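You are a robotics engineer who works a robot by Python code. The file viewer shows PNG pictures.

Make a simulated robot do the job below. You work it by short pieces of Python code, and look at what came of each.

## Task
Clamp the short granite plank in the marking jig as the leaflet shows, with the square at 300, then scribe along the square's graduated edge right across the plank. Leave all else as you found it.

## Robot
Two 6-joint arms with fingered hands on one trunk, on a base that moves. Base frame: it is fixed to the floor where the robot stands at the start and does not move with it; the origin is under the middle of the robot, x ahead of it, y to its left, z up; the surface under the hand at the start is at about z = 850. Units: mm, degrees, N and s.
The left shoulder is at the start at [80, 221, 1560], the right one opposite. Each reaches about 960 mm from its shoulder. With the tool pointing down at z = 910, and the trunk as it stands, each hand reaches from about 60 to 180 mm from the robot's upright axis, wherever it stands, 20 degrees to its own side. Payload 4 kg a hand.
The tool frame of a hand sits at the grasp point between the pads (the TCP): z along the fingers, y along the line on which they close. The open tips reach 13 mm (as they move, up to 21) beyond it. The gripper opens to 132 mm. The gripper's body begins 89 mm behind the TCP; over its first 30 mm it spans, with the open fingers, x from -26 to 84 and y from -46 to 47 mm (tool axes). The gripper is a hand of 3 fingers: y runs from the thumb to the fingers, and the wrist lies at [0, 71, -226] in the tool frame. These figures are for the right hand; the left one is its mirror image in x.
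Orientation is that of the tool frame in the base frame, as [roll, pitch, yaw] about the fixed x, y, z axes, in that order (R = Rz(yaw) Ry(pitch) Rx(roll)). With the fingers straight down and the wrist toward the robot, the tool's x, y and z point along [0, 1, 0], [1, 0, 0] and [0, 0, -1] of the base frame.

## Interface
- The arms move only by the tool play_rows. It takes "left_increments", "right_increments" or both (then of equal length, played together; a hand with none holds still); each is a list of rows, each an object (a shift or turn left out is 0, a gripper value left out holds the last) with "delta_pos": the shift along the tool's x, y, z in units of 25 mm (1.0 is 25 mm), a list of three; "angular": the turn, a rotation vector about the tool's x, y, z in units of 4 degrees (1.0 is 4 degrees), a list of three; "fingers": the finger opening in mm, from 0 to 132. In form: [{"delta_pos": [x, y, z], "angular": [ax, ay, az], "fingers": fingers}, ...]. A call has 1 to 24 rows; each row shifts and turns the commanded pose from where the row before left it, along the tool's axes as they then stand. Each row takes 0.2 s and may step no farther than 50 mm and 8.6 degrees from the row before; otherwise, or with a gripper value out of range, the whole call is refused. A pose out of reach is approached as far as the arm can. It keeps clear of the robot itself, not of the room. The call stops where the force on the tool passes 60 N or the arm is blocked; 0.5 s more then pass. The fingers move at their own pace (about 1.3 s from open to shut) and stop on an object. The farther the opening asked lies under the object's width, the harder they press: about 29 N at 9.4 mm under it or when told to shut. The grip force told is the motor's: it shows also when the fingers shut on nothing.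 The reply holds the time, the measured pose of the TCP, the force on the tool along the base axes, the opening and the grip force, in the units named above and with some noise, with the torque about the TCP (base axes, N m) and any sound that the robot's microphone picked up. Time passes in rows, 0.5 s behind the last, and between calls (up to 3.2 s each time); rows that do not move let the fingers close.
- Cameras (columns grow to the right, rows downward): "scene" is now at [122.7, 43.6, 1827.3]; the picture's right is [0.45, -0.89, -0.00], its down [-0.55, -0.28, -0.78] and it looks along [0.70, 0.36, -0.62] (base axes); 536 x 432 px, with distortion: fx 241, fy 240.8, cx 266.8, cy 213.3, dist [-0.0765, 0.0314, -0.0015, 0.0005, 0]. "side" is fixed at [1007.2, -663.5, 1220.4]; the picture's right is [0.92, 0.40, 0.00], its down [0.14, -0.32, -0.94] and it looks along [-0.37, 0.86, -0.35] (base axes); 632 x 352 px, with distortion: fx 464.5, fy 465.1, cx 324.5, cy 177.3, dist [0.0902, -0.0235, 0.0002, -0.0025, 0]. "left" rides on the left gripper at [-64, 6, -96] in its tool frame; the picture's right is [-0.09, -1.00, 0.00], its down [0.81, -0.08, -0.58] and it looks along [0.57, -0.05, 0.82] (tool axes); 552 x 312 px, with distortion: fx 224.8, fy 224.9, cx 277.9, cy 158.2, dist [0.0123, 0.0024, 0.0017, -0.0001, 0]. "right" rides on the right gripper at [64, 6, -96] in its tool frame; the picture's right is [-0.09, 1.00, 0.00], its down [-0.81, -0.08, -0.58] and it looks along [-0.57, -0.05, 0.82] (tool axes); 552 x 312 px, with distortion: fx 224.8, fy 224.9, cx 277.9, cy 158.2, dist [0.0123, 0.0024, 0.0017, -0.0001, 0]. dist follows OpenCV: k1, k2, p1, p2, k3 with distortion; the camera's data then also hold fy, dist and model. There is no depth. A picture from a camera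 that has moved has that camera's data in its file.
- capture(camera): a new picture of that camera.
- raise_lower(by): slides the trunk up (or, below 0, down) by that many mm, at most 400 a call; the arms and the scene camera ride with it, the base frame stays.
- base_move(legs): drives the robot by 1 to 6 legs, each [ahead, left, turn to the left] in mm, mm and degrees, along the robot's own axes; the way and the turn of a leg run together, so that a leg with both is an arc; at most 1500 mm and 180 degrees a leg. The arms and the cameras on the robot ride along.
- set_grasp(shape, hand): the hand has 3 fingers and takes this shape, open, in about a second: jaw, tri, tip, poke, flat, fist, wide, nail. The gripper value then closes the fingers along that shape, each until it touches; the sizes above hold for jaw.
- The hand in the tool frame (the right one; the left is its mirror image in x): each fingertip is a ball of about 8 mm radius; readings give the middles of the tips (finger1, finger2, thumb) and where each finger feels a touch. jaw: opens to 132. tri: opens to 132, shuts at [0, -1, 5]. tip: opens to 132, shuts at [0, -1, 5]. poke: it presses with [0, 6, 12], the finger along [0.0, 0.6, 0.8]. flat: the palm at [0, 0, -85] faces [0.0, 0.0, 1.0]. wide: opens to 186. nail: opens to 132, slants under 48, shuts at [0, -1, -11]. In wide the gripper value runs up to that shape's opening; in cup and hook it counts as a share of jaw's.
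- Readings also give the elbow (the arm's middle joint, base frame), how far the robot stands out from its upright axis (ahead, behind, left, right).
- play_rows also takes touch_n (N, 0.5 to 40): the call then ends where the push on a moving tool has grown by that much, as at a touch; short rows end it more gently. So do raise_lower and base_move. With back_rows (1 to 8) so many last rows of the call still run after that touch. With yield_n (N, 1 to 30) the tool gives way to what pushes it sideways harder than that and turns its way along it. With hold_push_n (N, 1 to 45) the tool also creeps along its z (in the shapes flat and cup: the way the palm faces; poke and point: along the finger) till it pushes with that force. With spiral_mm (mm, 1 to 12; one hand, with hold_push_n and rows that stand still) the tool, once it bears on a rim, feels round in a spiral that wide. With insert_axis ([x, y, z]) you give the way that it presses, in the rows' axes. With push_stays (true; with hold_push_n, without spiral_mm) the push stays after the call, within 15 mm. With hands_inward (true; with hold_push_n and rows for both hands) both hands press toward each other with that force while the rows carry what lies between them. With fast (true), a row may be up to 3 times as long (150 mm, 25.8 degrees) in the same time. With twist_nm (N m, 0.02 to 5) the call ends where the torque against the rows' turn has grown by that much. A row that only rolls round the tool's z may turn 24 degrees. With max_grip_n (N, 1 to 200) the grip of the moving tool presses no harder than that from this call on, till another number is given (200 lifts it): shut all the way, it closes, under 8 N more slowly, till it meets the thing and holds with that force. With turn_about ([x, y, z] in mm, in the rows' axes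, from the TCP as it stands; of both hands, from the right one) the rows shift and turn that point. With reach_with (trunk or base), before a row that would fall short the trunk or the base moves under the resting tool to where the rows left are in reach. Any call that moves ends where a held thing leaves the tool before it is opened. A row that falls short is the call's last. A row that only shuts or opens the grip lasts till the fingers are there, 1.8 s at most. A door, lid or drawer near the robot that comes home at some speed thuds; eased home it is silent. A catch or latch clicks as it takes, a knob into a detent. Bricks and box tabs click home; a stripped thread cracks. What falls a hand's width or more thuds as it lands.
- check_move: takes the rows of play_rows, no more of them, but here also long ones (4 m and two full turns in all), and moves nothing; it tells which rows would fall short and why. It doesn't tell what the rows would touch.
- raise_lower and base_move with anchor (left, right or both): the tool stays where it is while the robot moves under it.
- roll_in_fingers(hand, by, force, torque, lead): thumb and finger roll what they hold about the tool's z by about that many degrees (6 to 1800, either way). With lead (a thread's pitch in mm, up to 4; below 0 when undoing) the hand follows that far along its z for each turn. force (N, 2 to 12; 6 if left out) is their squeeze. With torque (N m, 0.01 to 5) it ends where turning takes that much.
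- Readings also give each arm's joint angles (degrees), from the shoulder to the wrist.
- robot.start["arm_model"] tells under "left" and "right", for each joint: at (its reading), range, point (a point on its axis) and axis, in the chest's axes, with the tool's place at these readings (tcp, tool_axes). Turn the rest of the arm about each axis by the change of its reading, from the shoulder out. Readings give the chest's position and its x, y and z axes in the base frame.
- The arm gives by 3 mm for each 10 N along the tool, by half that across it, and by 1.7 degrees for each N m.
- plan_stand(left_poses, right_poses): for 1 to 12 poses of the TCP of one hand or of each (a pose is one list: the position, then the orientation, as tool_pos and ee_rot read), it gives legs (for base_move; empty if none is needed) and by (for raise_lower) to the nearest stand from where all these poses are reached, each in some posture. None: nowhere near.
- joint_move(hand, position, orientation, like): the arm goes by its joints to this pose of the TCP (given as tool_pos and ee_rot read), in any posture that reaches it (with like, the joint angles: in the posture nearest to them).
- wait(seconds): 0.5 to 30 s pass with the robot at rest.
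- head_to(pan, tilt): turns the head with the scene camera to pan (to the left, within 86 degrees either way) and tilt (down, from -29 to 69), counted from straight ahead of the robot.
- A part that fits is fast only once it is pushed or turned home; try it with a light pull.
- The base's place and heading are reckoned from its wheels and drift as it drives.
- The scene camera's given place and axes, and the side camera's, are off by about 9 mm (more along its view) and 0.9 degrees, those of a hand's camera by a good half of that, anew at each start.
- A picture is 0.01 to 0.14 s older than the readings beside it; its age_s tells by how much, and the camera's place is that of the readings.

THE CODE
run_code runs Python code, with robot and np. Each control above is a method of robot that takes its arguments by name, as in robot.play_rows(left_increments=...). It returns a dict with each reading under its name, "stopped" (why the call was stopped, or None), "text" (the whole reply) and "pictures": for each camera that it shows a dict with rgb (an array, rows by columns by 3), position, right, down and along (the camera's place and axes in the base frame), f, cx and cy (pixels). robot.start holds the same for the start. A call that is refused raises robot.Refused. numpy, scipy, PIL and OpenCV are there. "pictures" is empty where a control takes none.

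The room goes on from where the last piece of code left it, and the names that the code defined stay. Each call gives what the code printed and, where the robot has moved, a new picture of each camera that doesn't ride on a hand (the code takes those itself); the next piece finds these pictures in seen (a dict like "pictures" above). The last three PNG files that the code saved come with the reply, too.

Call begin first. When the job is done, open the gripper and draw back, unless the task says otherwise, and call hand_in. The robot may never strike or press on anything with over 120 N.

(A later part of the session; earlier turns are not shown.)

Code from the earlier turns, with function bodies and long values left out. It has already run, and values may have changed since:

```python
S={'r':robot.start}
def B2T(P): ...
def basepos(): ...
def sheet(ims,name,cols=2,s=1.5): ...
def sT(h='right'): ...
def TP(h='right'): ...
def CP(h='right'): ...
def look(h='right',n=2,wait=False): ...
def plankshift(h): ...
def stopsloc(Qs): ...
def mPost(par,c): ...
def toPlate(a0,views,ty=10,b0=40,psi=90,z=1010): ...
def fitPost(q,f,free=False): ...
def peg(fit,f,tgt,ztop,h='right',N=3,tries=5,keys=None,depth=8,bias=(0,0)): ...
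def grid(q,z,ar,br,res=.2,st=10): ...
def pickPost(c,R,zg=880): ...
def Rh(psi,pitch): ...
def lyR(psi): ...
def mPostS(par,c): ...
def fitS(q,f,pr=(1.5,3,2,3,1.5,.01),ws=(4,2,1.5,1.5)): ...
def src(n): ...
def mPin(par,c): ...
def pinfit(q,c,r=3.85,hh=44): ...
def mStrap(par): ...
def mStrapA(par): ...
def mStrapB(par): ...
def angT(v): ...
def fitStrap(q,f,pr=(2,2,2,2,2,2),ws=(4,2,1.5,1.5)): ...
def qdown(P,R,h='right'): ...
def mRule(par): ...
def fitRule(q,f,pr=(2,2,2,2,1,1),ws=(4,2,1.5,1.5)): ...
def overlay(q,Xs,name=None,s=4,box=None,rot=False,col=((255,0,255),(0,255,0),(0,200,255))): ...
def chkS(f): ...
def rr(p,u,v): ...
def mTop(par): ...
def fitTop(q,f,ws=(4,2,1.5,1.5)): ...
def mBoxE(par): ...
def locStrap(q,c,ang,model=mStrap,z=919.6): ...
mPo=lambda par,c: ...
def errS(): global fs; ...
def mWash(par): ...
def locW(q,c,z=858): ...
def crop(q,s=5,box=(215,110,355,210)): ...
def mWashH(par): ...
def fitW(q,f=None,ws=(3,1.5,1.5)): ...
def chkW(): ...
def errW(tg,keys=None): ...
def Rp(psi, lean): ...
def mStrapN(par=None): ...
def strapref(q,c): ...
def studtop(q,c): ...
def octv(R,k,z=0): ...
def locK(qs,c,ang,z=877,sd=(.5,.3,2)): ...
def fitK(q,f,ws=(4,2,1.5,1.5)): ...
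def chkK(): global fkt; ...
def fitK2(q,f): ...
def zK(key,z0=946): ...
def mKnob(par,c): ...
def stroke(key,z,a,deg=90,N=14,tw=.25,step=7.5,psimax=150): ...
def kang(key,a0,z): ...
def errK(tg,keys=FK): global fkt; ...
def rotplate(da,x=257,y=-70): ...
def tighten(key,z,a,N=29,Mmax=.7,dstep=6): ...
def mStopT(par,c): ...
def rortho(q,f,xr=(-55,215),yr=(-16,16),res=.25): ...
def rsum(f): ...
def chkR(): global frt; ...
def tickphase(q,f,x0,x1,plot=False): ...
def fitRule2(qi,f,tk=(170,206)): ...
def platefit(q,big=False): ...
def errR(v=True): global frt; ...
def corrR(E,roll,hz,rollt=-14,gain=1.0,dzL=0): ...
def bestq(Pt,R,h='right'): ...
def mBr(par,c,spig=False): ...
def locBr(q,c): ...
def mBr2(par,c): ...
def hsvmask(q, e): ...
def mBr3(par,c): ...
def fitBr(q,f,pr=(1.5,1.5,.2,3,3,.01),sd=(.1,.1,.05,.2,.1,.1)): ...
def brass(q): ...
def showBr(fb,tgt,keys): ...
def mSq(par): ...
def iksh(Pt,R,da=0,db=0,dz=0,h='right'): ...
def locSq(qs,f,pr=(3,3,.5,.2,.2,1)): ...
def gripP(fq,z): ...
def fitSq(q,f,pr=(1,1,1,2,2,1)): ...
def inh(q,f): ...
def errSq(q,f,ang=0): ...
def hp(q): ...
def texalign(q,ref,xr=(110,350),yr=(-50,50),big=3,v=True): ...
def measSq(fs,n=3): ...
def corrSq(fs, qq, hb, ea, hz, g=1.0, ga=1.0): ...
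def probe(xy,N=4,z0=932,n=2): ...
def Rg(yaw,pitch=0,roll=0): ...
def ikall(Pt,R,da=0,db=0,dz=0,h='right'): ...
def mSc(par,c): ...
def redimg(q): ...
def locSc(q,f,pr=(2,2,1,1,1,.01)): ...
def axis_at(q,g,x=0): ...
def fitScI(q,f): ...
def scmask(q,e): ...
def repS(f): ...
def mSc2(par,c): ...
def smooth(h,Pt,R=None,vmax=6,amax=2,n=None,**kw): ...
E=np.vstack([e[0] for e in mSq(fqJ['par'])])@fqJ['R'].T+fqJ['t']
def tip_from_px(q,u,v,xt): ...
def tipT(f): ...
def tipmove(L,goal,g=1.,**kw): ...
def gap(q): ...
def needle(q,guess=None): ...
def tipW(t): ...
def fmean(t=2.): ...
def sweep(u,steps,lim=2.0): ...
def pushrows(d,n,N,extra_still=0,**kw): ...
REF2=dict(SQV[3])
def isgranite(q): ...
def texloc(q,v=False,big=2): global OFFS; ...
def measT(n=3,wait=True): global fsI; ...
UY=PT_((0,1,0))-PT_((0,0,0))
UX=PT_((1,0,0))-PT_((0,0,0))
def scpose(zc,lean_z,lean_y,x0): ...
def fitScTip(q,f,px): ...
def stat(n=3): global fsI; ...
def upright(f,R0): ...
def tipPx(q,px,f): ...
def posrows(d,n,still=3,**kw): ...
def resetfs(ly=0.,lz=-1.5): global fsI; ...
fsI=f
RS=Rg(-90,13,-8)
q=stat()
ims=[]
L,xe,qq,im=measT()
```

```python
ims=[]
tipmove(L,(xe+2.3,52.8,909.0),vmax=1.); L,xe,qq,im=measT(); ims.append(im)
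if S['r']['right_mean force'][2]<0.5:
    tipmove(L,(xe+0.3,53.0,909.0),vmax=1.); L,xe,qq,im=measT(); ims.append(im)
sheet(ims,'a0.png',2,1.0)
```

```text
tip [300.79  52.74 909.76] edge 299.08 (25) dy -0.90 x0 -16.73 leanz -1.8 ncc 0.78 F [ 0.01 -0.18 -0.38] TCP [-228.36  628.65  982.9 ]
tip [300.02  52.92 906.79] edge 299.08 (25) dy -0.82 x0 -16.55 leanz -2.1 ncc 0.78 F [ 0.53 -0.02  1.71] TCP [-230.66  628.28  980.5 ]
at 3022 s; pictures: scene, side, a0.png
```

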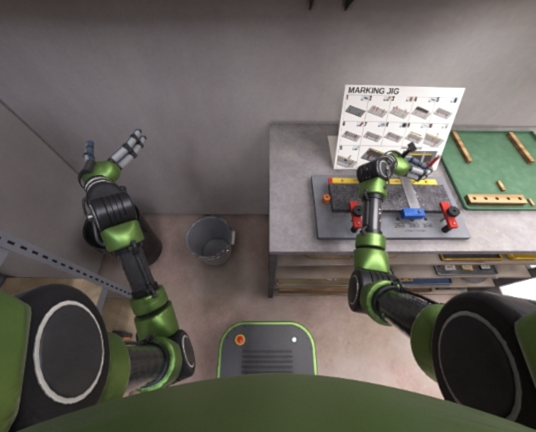

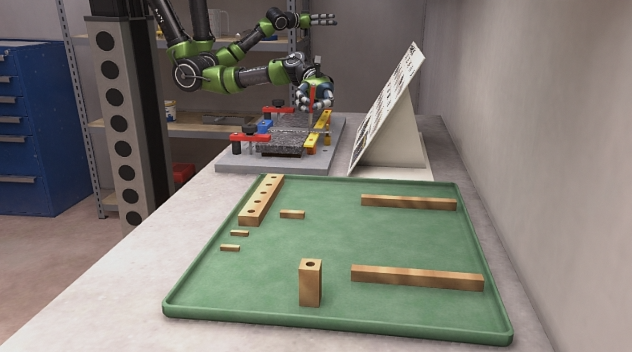

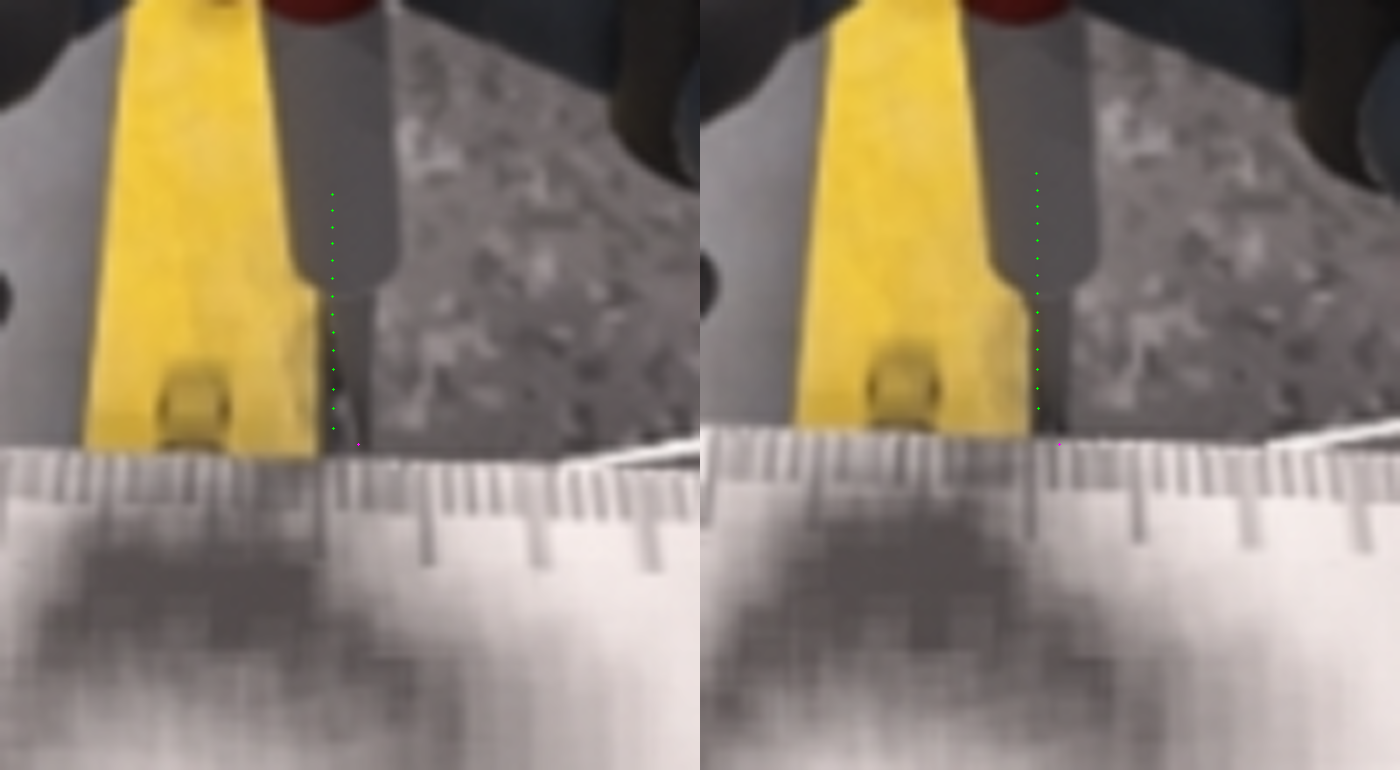

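```python
r=pushrows((0,0,0),3,4.6,0)
r=pushrows(-UY*18,14,4.6,0)
print(r['stopped'], r.get('right_touch'), B2T(r['right_force']))
L,xe,qq,im=measT(); repS(fsI)
sheet([im],'a0.png',1,1.0)
```

```text
None [[12.1, 5.7, 3.1], [-11.7, 0.7, 3.0], [-0.9, -6.8, 3.7]] [1.45 2.07 4.3 ]
tip [300.67  35.03 906.76] edge 298.34 (31) dy -0.62 x0 -16.36 leanz -2.8 ncc 0.41 F [1.34 1.57 4.67] TCP [-229.67  611.2   980.2 ]
  axis at x=0 [-1.68  3.51] lean y,z [-0.15 -2.79] x0 -16.36 med 0.09 inl 0.67 n 12 sd [0.15 0.27 0.2  0.84 0.18] w 6.3 gf 14.9
at 3026 s; pictures: scene, side, a0.png
```

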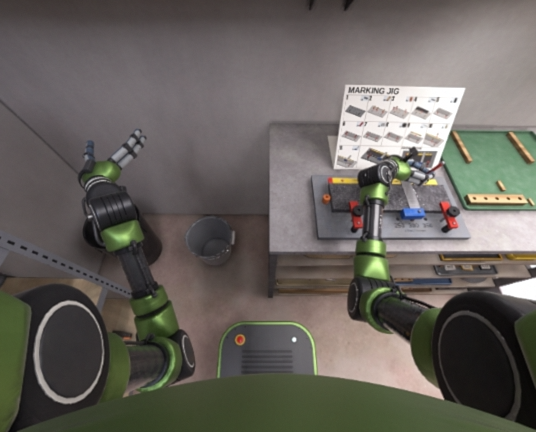

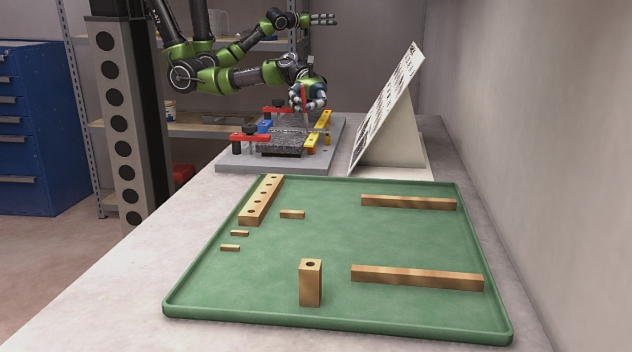

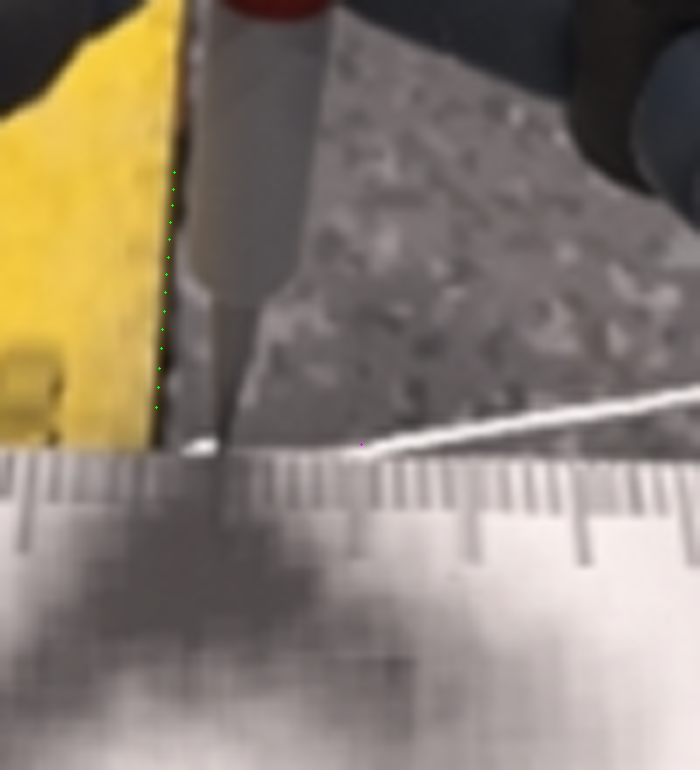

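```python
f=resetfs(11,-1.5); 
for i in range(3): f=fitScI(qq,f)
repS(f)
r=pushrows(UY*11,10,2.5,1)
smooth('right',CP()+[0,1.5,3.5],vmax=1.)
q=look(n=3,wait=True); f=resetfs(1,-1.5)
for i in range(3): f=fitScI(q,f)
repS(f); fsI=f
L,xe,qq,im=measT(); print(S['r']['right_touch'])
sheet([im],'a0.png',1,1.0)
```

```text
axis at x=0 [-1.81  4.94] lean y,z [10.83  0.72] x0 -16.20 med 0.12 inl 0.86 n 51 sd [0.08 0.19 0.13 0.58 0.16] w 6.3 gf 14.9
  axis at x=0 [-1.33  4.18] lean y,z [ 0.93 -2.2 ] x0 -16.67 med 0.11 inl 0.90 n 50 sd [0.08 0.21 0.15 0.51 0.1 ] w 6.2 gf 15.8
tip [300.21  48.34 909.72] edge 298.25 (27) dy -1.71 x0 -16.71 leanz -2.0 ncc 0.70 F [-0.11  0.   -0.64] TCP [-229.48  621.68  982.6 ]
[[11.2, 3.4, 4.0], [-11.0, 2.6, 3.9], [-0.2, -5.9, 3.2]]
at 3031 s; pictures: scene, side, a0.png
```

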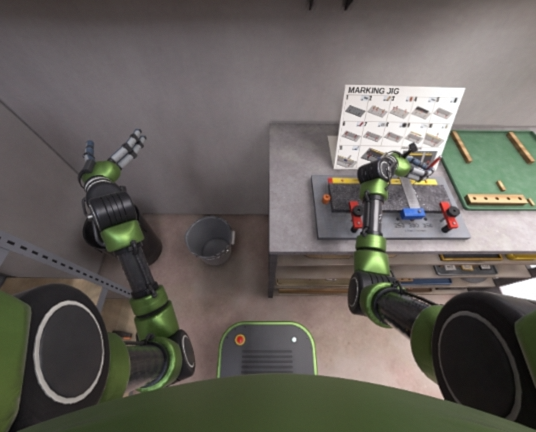

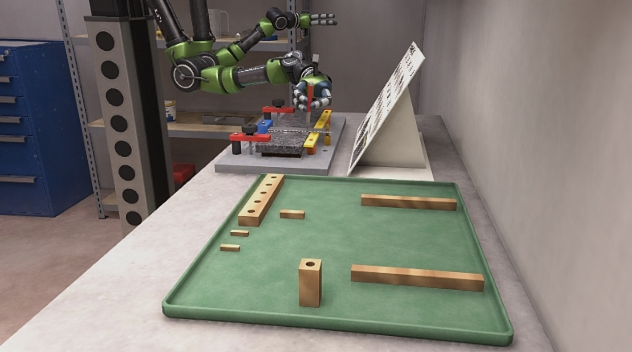

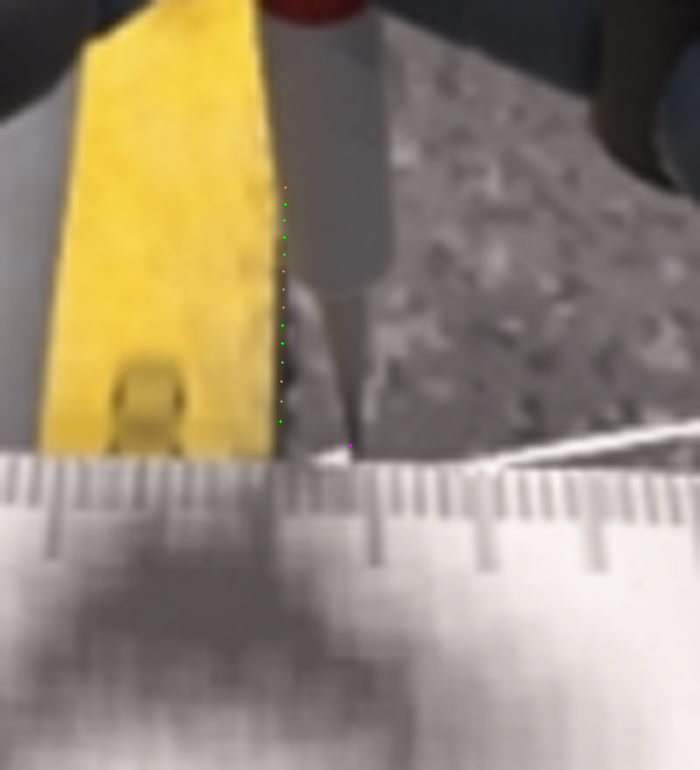

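```python
RS=Rg(-90,13,-12.5)
smooth('right',CP()+[2,0,5],vmax=1.5)
smooth('right',CP()+[0,3,-1],RS,vmax=1.,amax=.8); L,xe,qq,im=measT()
ims=[]
tipmove(L,(xe+3,45,912.0),vmax=1.5); L,xe,qq,im=measT(); ims.append(im)
tipmove(L,(xe+2.3,45,909.6),vmax=1.); L,xe,qq,im=measT(); ims.append(im)
sheet(ims,'a0.png',2,1.0)
```

```text
tip [302.31  45.48 914.92] edge 298.40 (28) dy -1.60 x0 -16.74 leanz -1.9 ncc 0.80 F [-0.12 -0.06 -0.76] TCP [-228.43  627.    987.7 ]
tip [301.02  45.08 911.62] edge 298.41 (28) dy -1.57 x0 -16.73 leanz -1.9 ncc 0.71 F [-0.1   0.27 -0.35] TCP [-229.79  625.94  984.4 ]
tip [301.28  45.08 910.49] edge 298.50 (28) dy -1.44 x0 -16.75 leanz -1.9 ncc 0.67 F [ 0.29 -0.36 -0.58] TCP [-229.03  626.03  983.4 ]
at 3039 s; pictures: scene, side, a0.png
```

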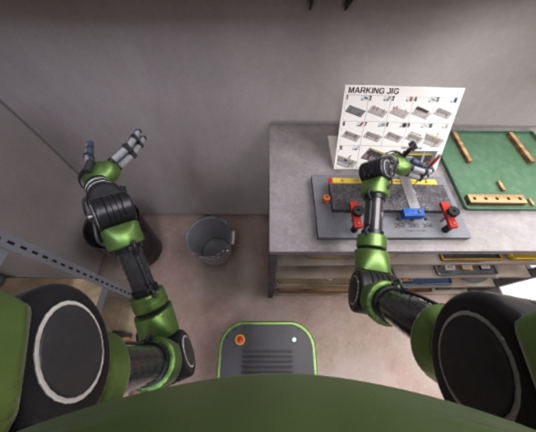

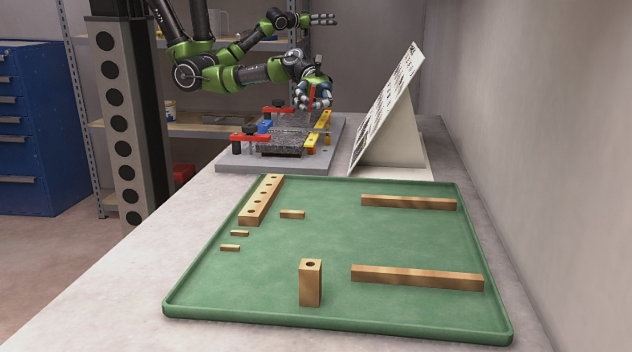

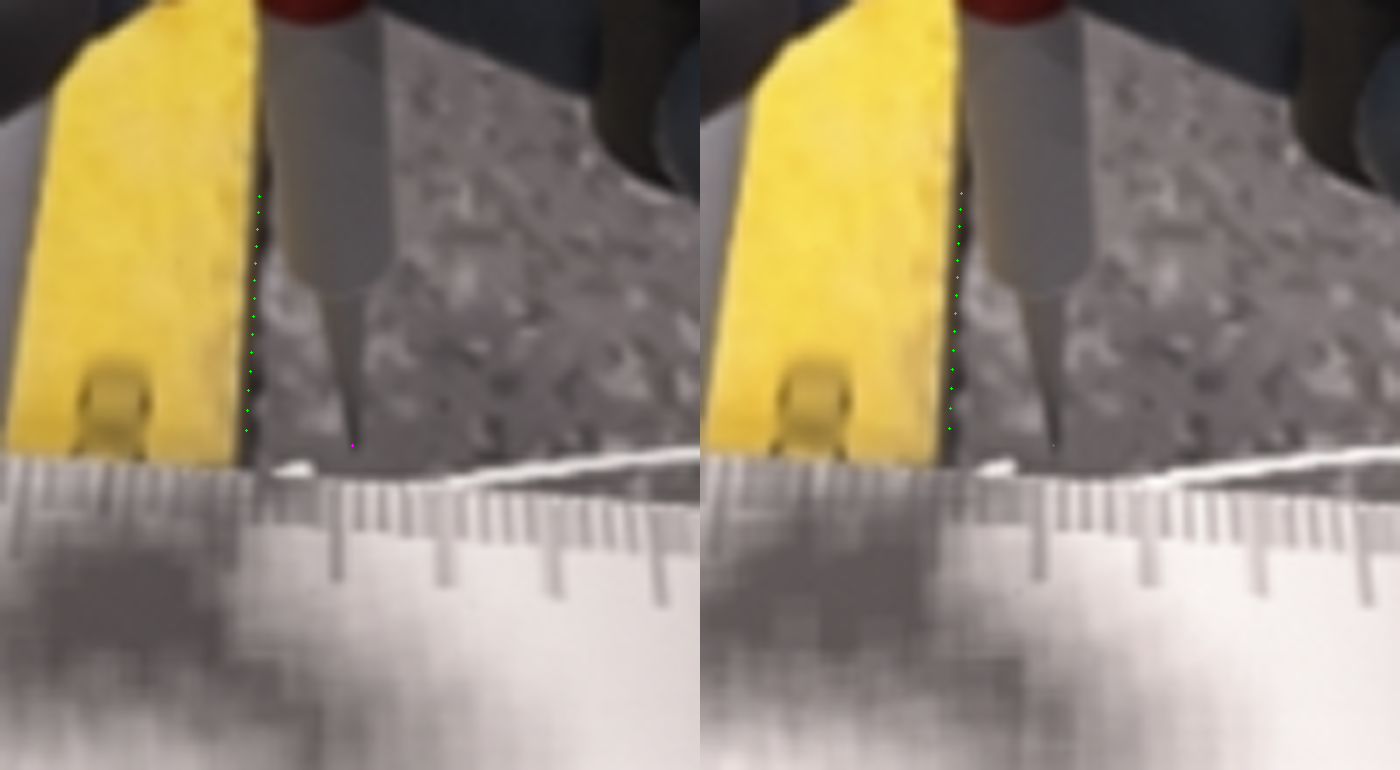

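```python
ims=[]
tipmove(L,(xe+1.8,45,909.0),vmax=1.); L,xe,qq,im=measT(); ims.append(im)
if L[2]<910.2 or S['r']['right_mean force'][2]>0.3:
    tipmove(L,(xe+0.0,45,max(min(L[2],909.0),L[2]-.5)),vmax=1.); L,xe,qq,im=measT(); ims.append(im)
sheet(ims,'a0.png',2,1.0)
```

```text
tip [298.59  45.38 909.27] edge 298.48 (28) dy -1.40 x0 -16.74 leanz -2.1 ncc 0.69 F [-0.05  0.01 -1.04] TCP [-230.67  625.78  982.2 ]
tip [299.    43.9  909.47] edge 298.64 (29) dy 0.23 x0 -16.66 leanz -3.2 ncc 0.69 F [-0.05  0.03 -0.54] TCP [-230.67  625.78  982.3 ]
at 3041 s; pictures: scene, side, a0.png
```

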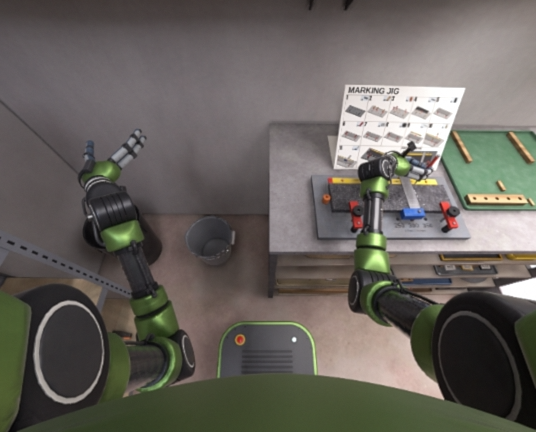

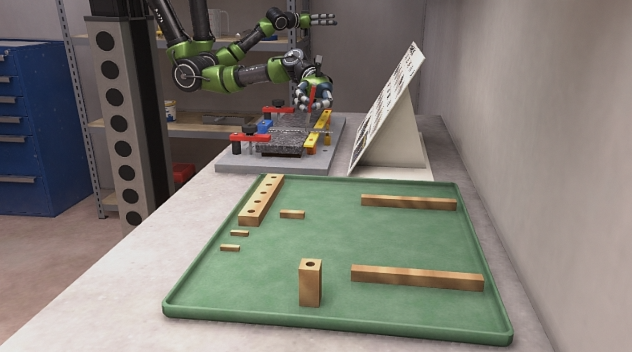

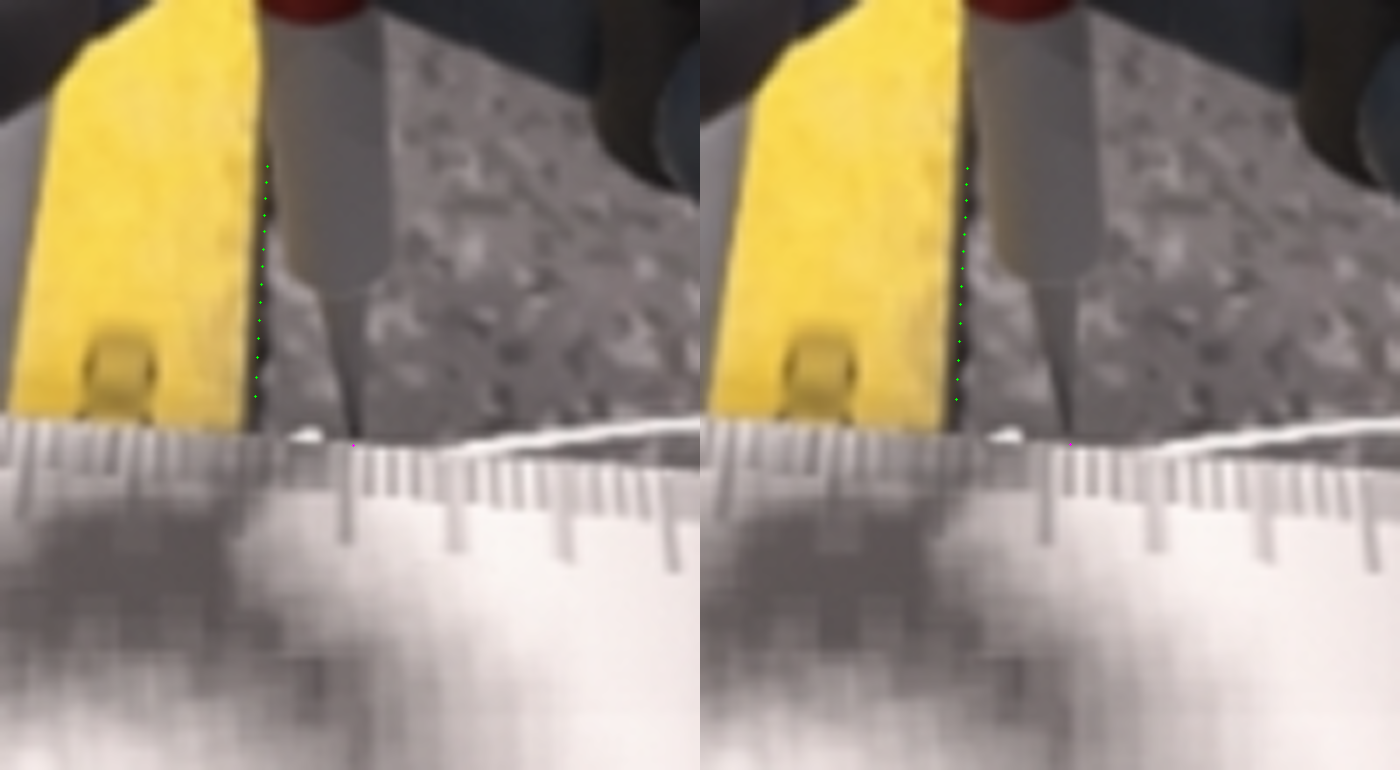

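```python
def measA():
    """measT with several starting guesses for the scriber's lean"""
    global fsI
    q=look(n=3,wait=True); best=None
    for ly in (0,3.5,7,10.5):
        f=resetfs(ly,-1.5)
        for i in range(2): f=fitScI(q,f)
        sc=f['inl']*f['n']
        if best is None or sc>best[0]: best=(sc,f)
    fsI=best[1]; out=measT(wait=False); repS(fsI); return out
r=pushrows((0,0,0),1,3.5,6); print(B2T(r['right_force']),TP())
r=pushrows(-UY*25,16,4.0,0)
print(r['stopped'], r.get('right_touch'), B2T(r['right_force']))
L,xe,qq,im=measA()
sheet([im],'a0.png',1,1.0)
```

```text
[0.57 0.87 3.4 ] [-231.78  625.9   978.7 ]
None [[11.7, 4.2, 3.7], [-11.3, 3.3, 3.8], [0.6, -5.7, 2.9]] [1.23 0.99 3.1 ]
tip [299.16  28.18 906.1 ] edge 298.40 (31) dy -8.65 x0 -16.24 leanz -1.5 ncc 0.62 F [0.65 1.92 3.2 ] TCP [-230.8   602.46  980.7 ]
  axis at x=0 [-1.05  4.17] lean y,z [ 6.5  -1.51] x0 -16.24 med 0.13 inl 0.90 n 49 sd [0.08 0.19 0.15 0.53 0.12] w 4.6 gf 14.4
at 3047 s; pictures: scene, side, a0.png
```

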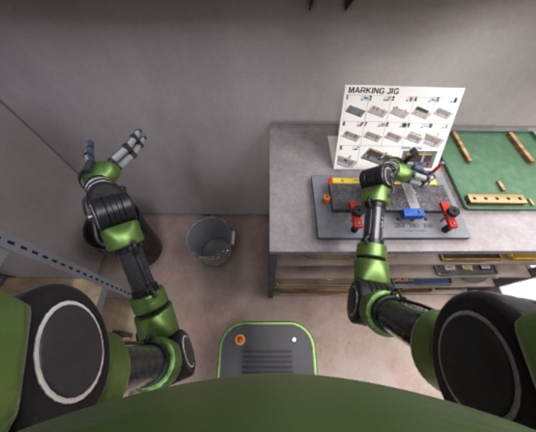

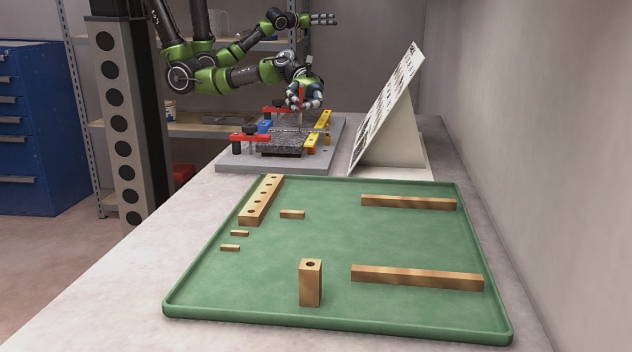

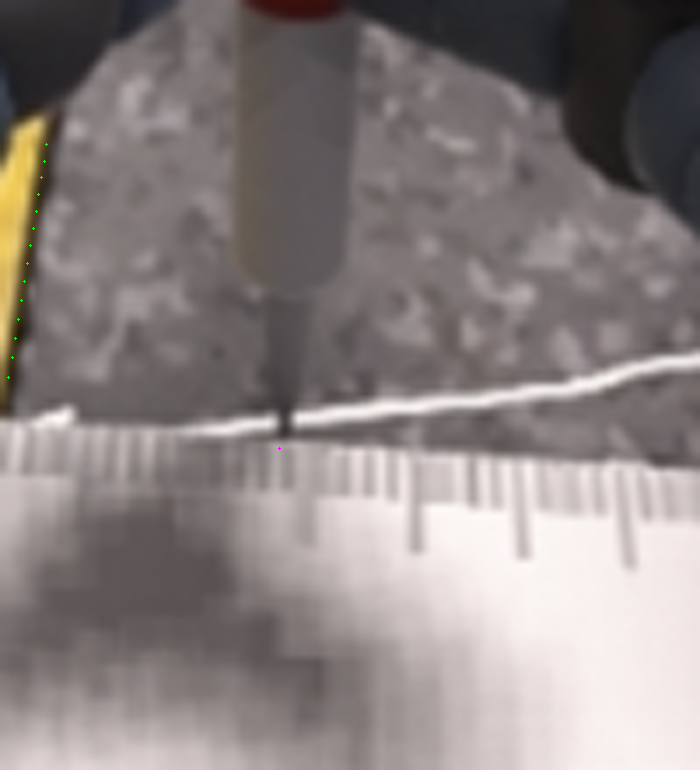

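```python
r=pushrows(-UY*28,19,4.0,0)
print(r['stopped'], r.get('right_touch'), B2T(r['right_force']))
L,xe,qq,im=measA()
sheet([im],'a0.png',1,1.0)
```

```text
None [[11.3, 4.8, 2.2], [-10.7, 1.7, 4.4], [-0.3, -6.1, 2.8]] [1.13 1.34 2.7 ]
tip [299.24  -4.63 906.53] edge 298.82 (31) dy -3.46 x0 -16.19 leanz -2.5 ncc 0.53 F [0.38 1.24 2.63] TCP [-231.36  574.15  979.8 ]
  axis at x=0 [-0.96  3.88] lean y,z [ 2.61 -2.56] x0 -16.19 med 0.12 inl 0.91 n 46 sd [0.08 0.21 0.15 0.52 0.11] w 4.6 gf 15.2
at 3052 s; pictures: scene, side, a0.png
```

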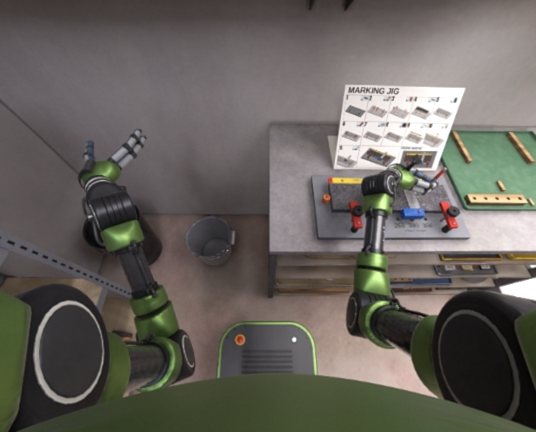

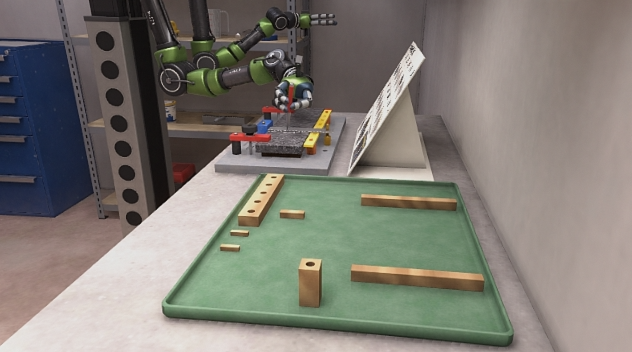

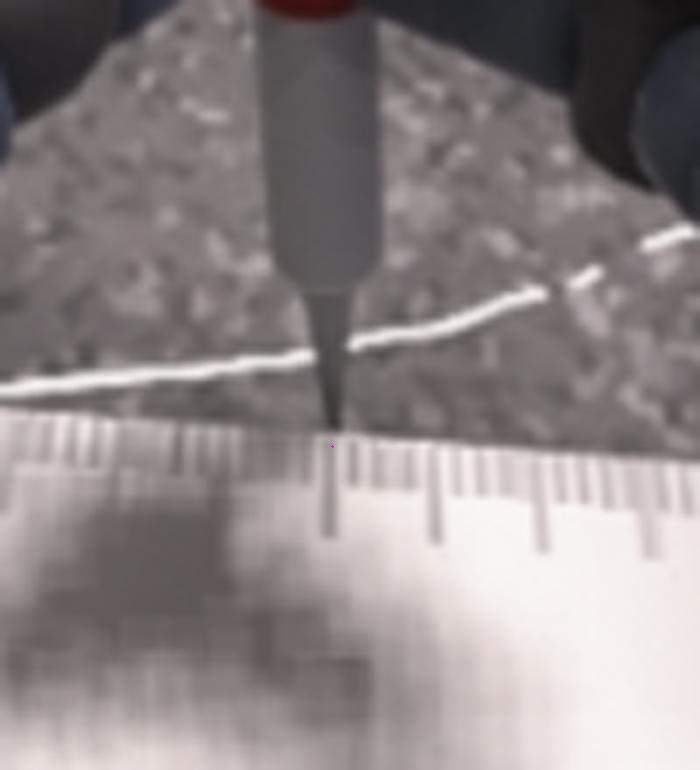

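```python
r=pushrows(-UY*33+UX*0.4,23,4.4,0)
print(r['stopped'], r.get('right_touch'), B2T(r['right_force']))
L,xe,qq,im=measA()
sheet([im],'a0.png',1,1.0)
```

```text
None [[12.0, 5.7, 2.6], [-10.9, 2.1, 4.1], [-0.5, -6.4, 3.1]] [0.59 0.24 2.8 ]
tip [299.08 -35.9  906.87] edge 298.92 (22) dy -4.79 x0 -16.28 leanz -1.6 ncc 0.72 F [0.82 1.46 2.65] TCP [-230.54  541.37  980.2 ]
  axis at x=0 [-0.88  4.27] lean y,z [ 3.64 -1.59] x0 -16.28 med 0.12 inl 1.00 n 47 sd [0.08 0.18 0.14 0.53 0.11] w 5.6 gf 15.4
at 3058 s; pictures: scene, side, a0.png
```

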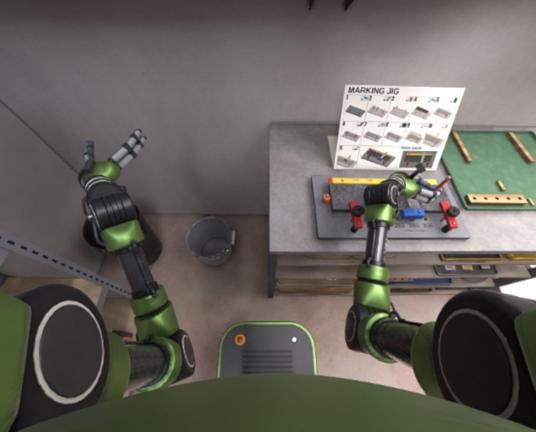

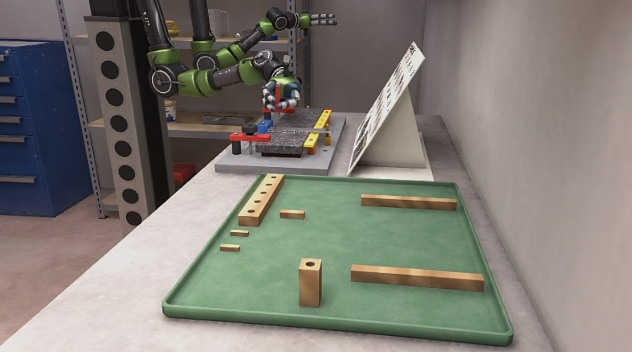

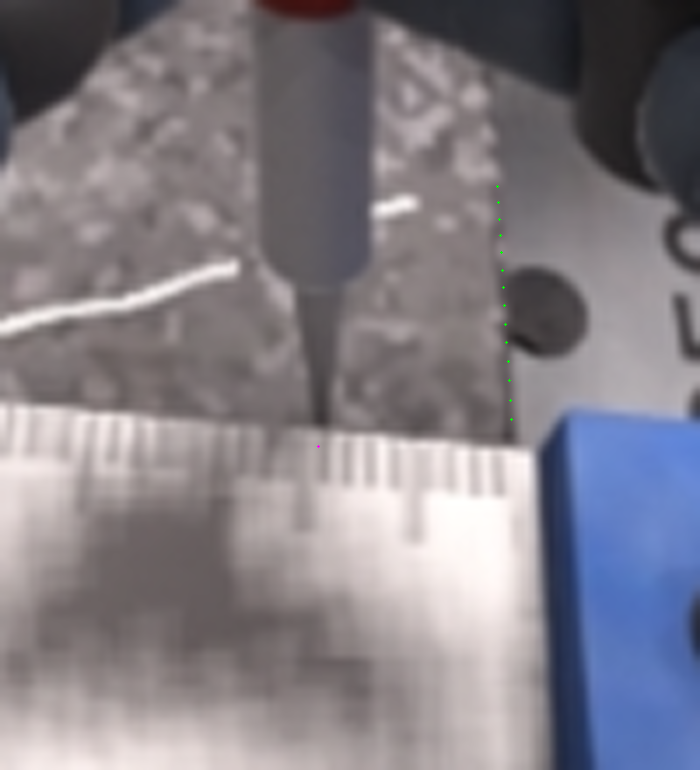

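```python
r=pushrows(-UY*13,11,4.4,0)
print(r['stopped'], r.get('right_touch'), B2T(r['right_force']))
L,xe,qq,im=measA()
sheet([im],'a0.png',1,1.0)
```

```text
None [[11.6, 4.3, 3.6], [-11.2, 3.5, 3.8], [-0.2, -6.4, 3.1]] [0.03 1.87 4.1 ]
tip [299.46 -49.63 906.37] edge 299.17 (15) dy -4.74 x0 -15.95 leanz -2.4 ncc 0.78 F [0.46 1.6  3.98] TCP [-230.25  527.2   979.6 ]
  axis at x=0 [-0.81  4.01] lean y,z [ 3.73 -2.36] x0 -15.95 med 0.13 inl 0.98 n 47 sd [0.08 0.2  0.15 0.52 0.11] w 5.6 gf 14.7
at 3061 s; pictures: scene, side, a0.png
```

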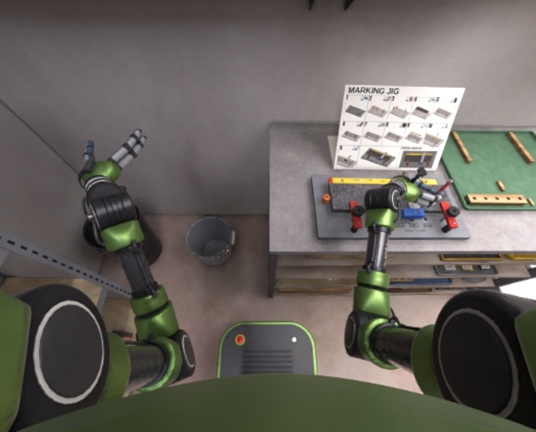

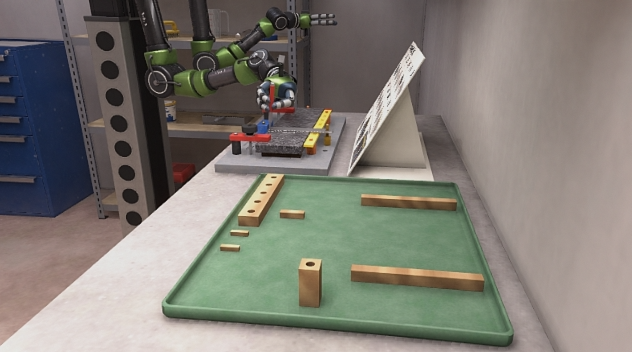

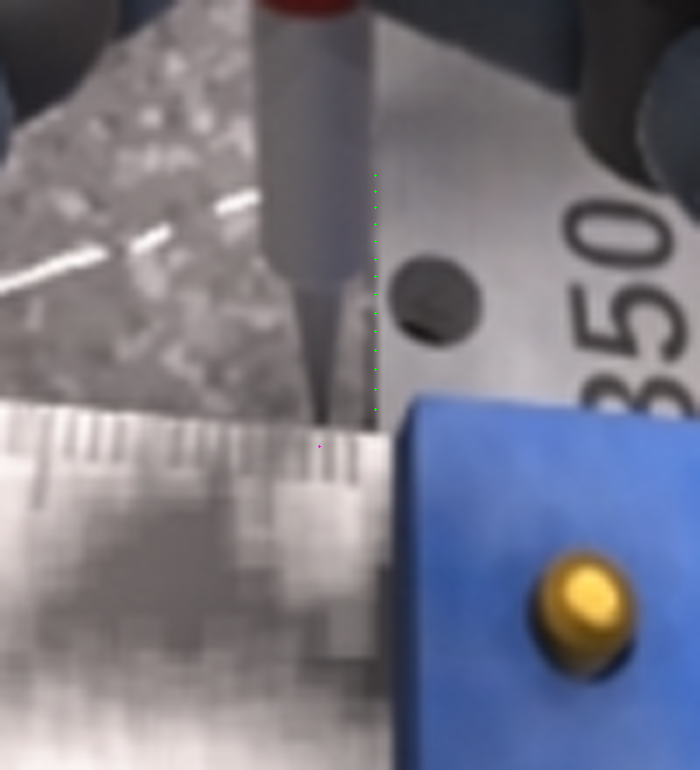

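```python
r=posrows(-UY*9+UX*.3,10)
print(r['stopped'], r.get('right_touch'), B2T(r['right_force']))
L,xe,qq,im=measA()
sheet([im],'a0.png',1,1.0)
```

```text
None [[12.0, 5.6, 3.2], [-10.4, 2.7, 4.0], [-1.0, -5.0, 3.2]] [1.43 2.71 4.5 ]
tip [299.91 -51.86 905.17] edge 299.25 (15) dy -12.00 x0 -15.97 leanz -0.2 ncc 0.77 F [1.28 2.22 4.13] TCP [-230.66  517.    980.2 ]
  axis at x=0 [-0.52  4.76] lean y,z [ 9.44 -0.2 ] x0 -15.97 med 0.11 inl 0.98 n 48 sd [0.08 0.19 0.13 0.53 0.14] w 5.9 gf 15.3
at 3064 s; pictures: scene, side, a0.png
```

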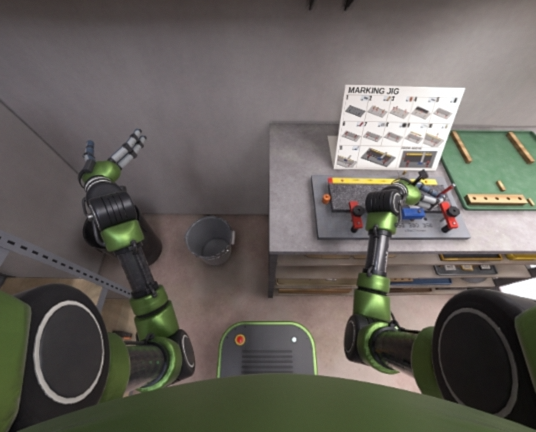

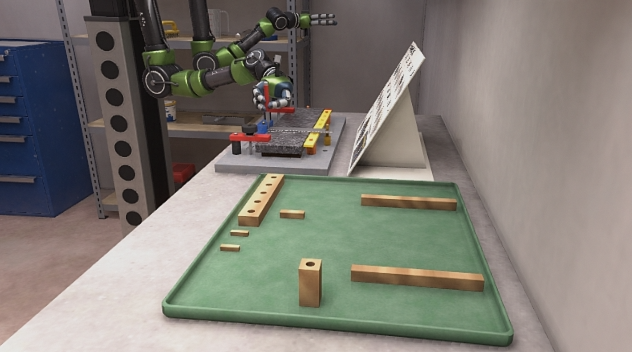

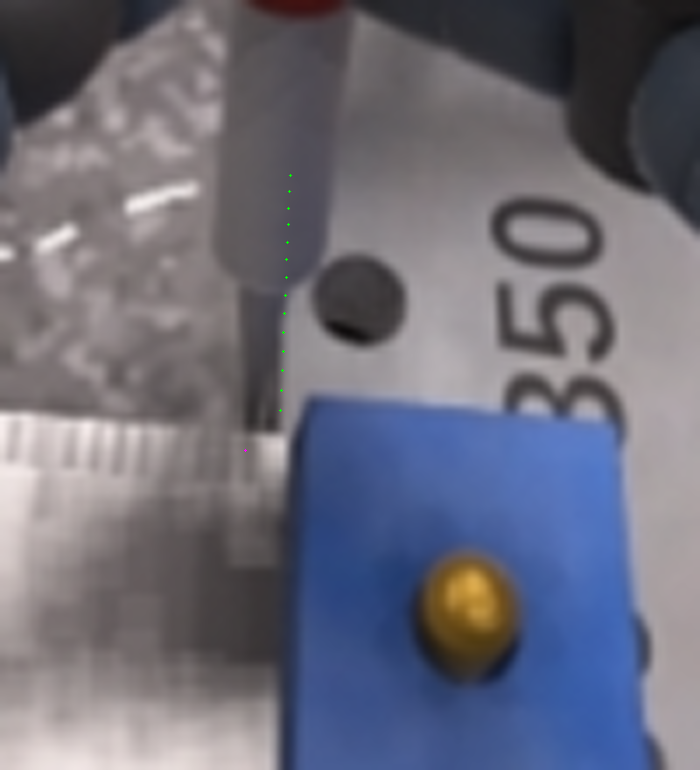

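```python
r=posrows(np.array([0,0,1.2]),8); print(B2T(r['right_force']), r.get('right_mean force'))
if r['right_mean force'][2]>0.5:
    r=posrows(np.array([0,0,1.2]),8); print(B2T(r['right_force']), r.get('right_mean force'))
L,xe,qq,im=measA()
sheet([im],'a0.png',1,1.0)
if S['r']['right_mean force'][2]<0.5:
    r=smooth('right',CP()+UX*5+np.array([0,0,6.]),vmax=2)
    r=smooth('right',CP()+np.array([0,0,45.]),vmax=5); print(sT())
```

```text
[ 0.04 -0.22 -1.3 ] [-0.18, -0.22, -0.62]
tip [299.4 -64.7 907.4] edge 299.08 (12) dy 0.70 x0 -16.46 leanz -3.1 ncc 0.80 F [ 0.16 -0.2  -0.62] TCP [-231.01  518.98  980.  ]
  axis at x=0 [-0.23  3.78] lean y,z [-0.08 -3.07] x0 -16.46 med 0.12 inl 0.98 n 48 sd [0.07 0.21 0.16 0.5  0.09] w 6.3 gf 14.8
right T[-223.06  519.44 1030.5 ] psi -177.1 tilt [55.79  0.06] F[ 0.39 -0.43 -0.6 ] M[-0.02  0.01  0.  ] w 5.5 gf 15.3 stop None ['right_touch: [[10.8, 3.4, 3.2], [-11.7, 3.0, 4.1], [0.5, -5.0, 3.3]]']
at 3072 s; pictures: scene, side, a0.png
```

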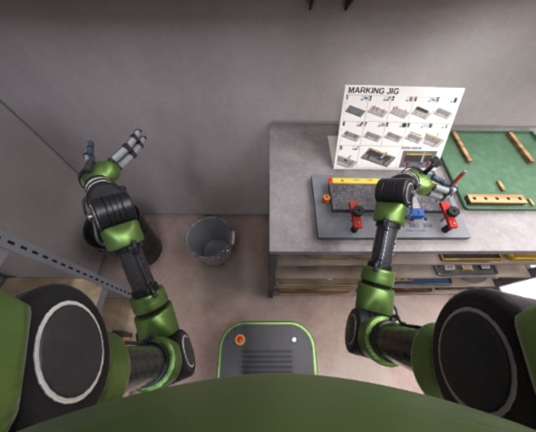

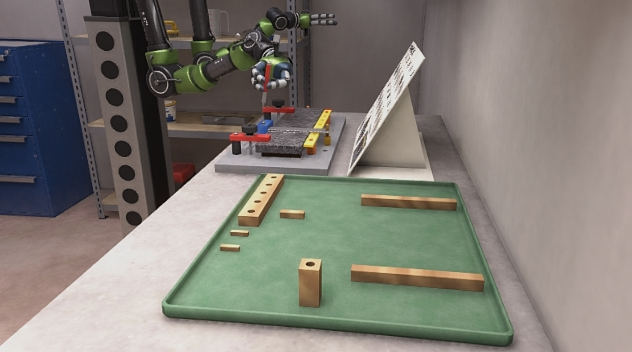

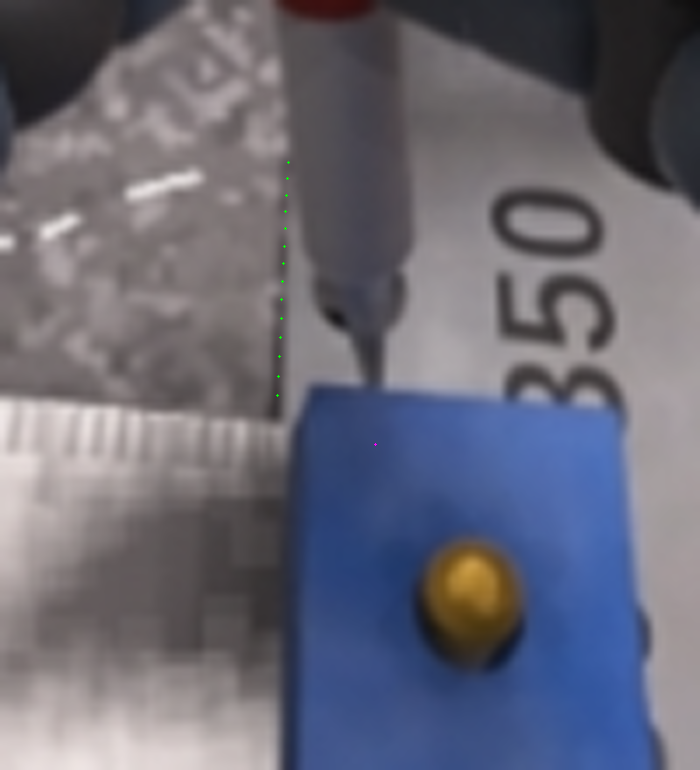

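```python
a0,b0,_=basepos()
print([o for o in ikall((-160,568,1020),Rg(-90,43,0)) if o[0][5]<0])
r=smooth('right',(-190,550,1035),Rg(-90,28,-5),vmax=5,amax=1.6); print(sT())
r=smooth('right',(-160,568,1020),Rg(-90,43,0),vmax=5,amax=1.6); print(sT(),r['right_joint angles'])
q=look(n=8,wait=True); qq=texloc(q,v=True,big=4); print(B2T(qq['position']))
g=grid(qq,908,(-270,-200),(485,625),res=.14)
sheet([g],'a0.png',1,1.0); sheet([q['rgb']],'a1.png',1,2.4)
```

```text
[([27, 20, 0, 103, -14, -66, 135], 31.7)]
right T[-189.52  548.51 1034.2 ] psi -177.5 tilt [50.66 -0.01] F[-0.4  -1.34 -0.6 ] M[ 0.01 -0.01 -0.01] w 5.6 gf 15.5 stop None ['right_touch: [[10.8, 4.1, 3.0], [-11.3, 4.0, 3.9], [0.3, -5.5, 3.4]]']
right T[-158.64  567.21 1018.  ] psi 179.9 tilt [41.7  -0.05] F[-0.15 -0.16 -0.8 ] M[ 0.01 -0.   -0.02] w 4.8 gf 14.9 stop None ['right_touch: [[12.0, 4.2, 3.3], [-12.1, 4.4, 3.6], [0.0, -5.4, 2.6]]'] [27.3, 19.2, 0.0, 104.3, -13.3, -66.4, 134.2]
  tex [-0.84  0.09  0.14  0.16 -0.07 -0.05] n 2913 ncc 0.87
[-178.46  547.89 1123.15]
at 3080 s; pictures: scene, side, a0.png, a1.png
```

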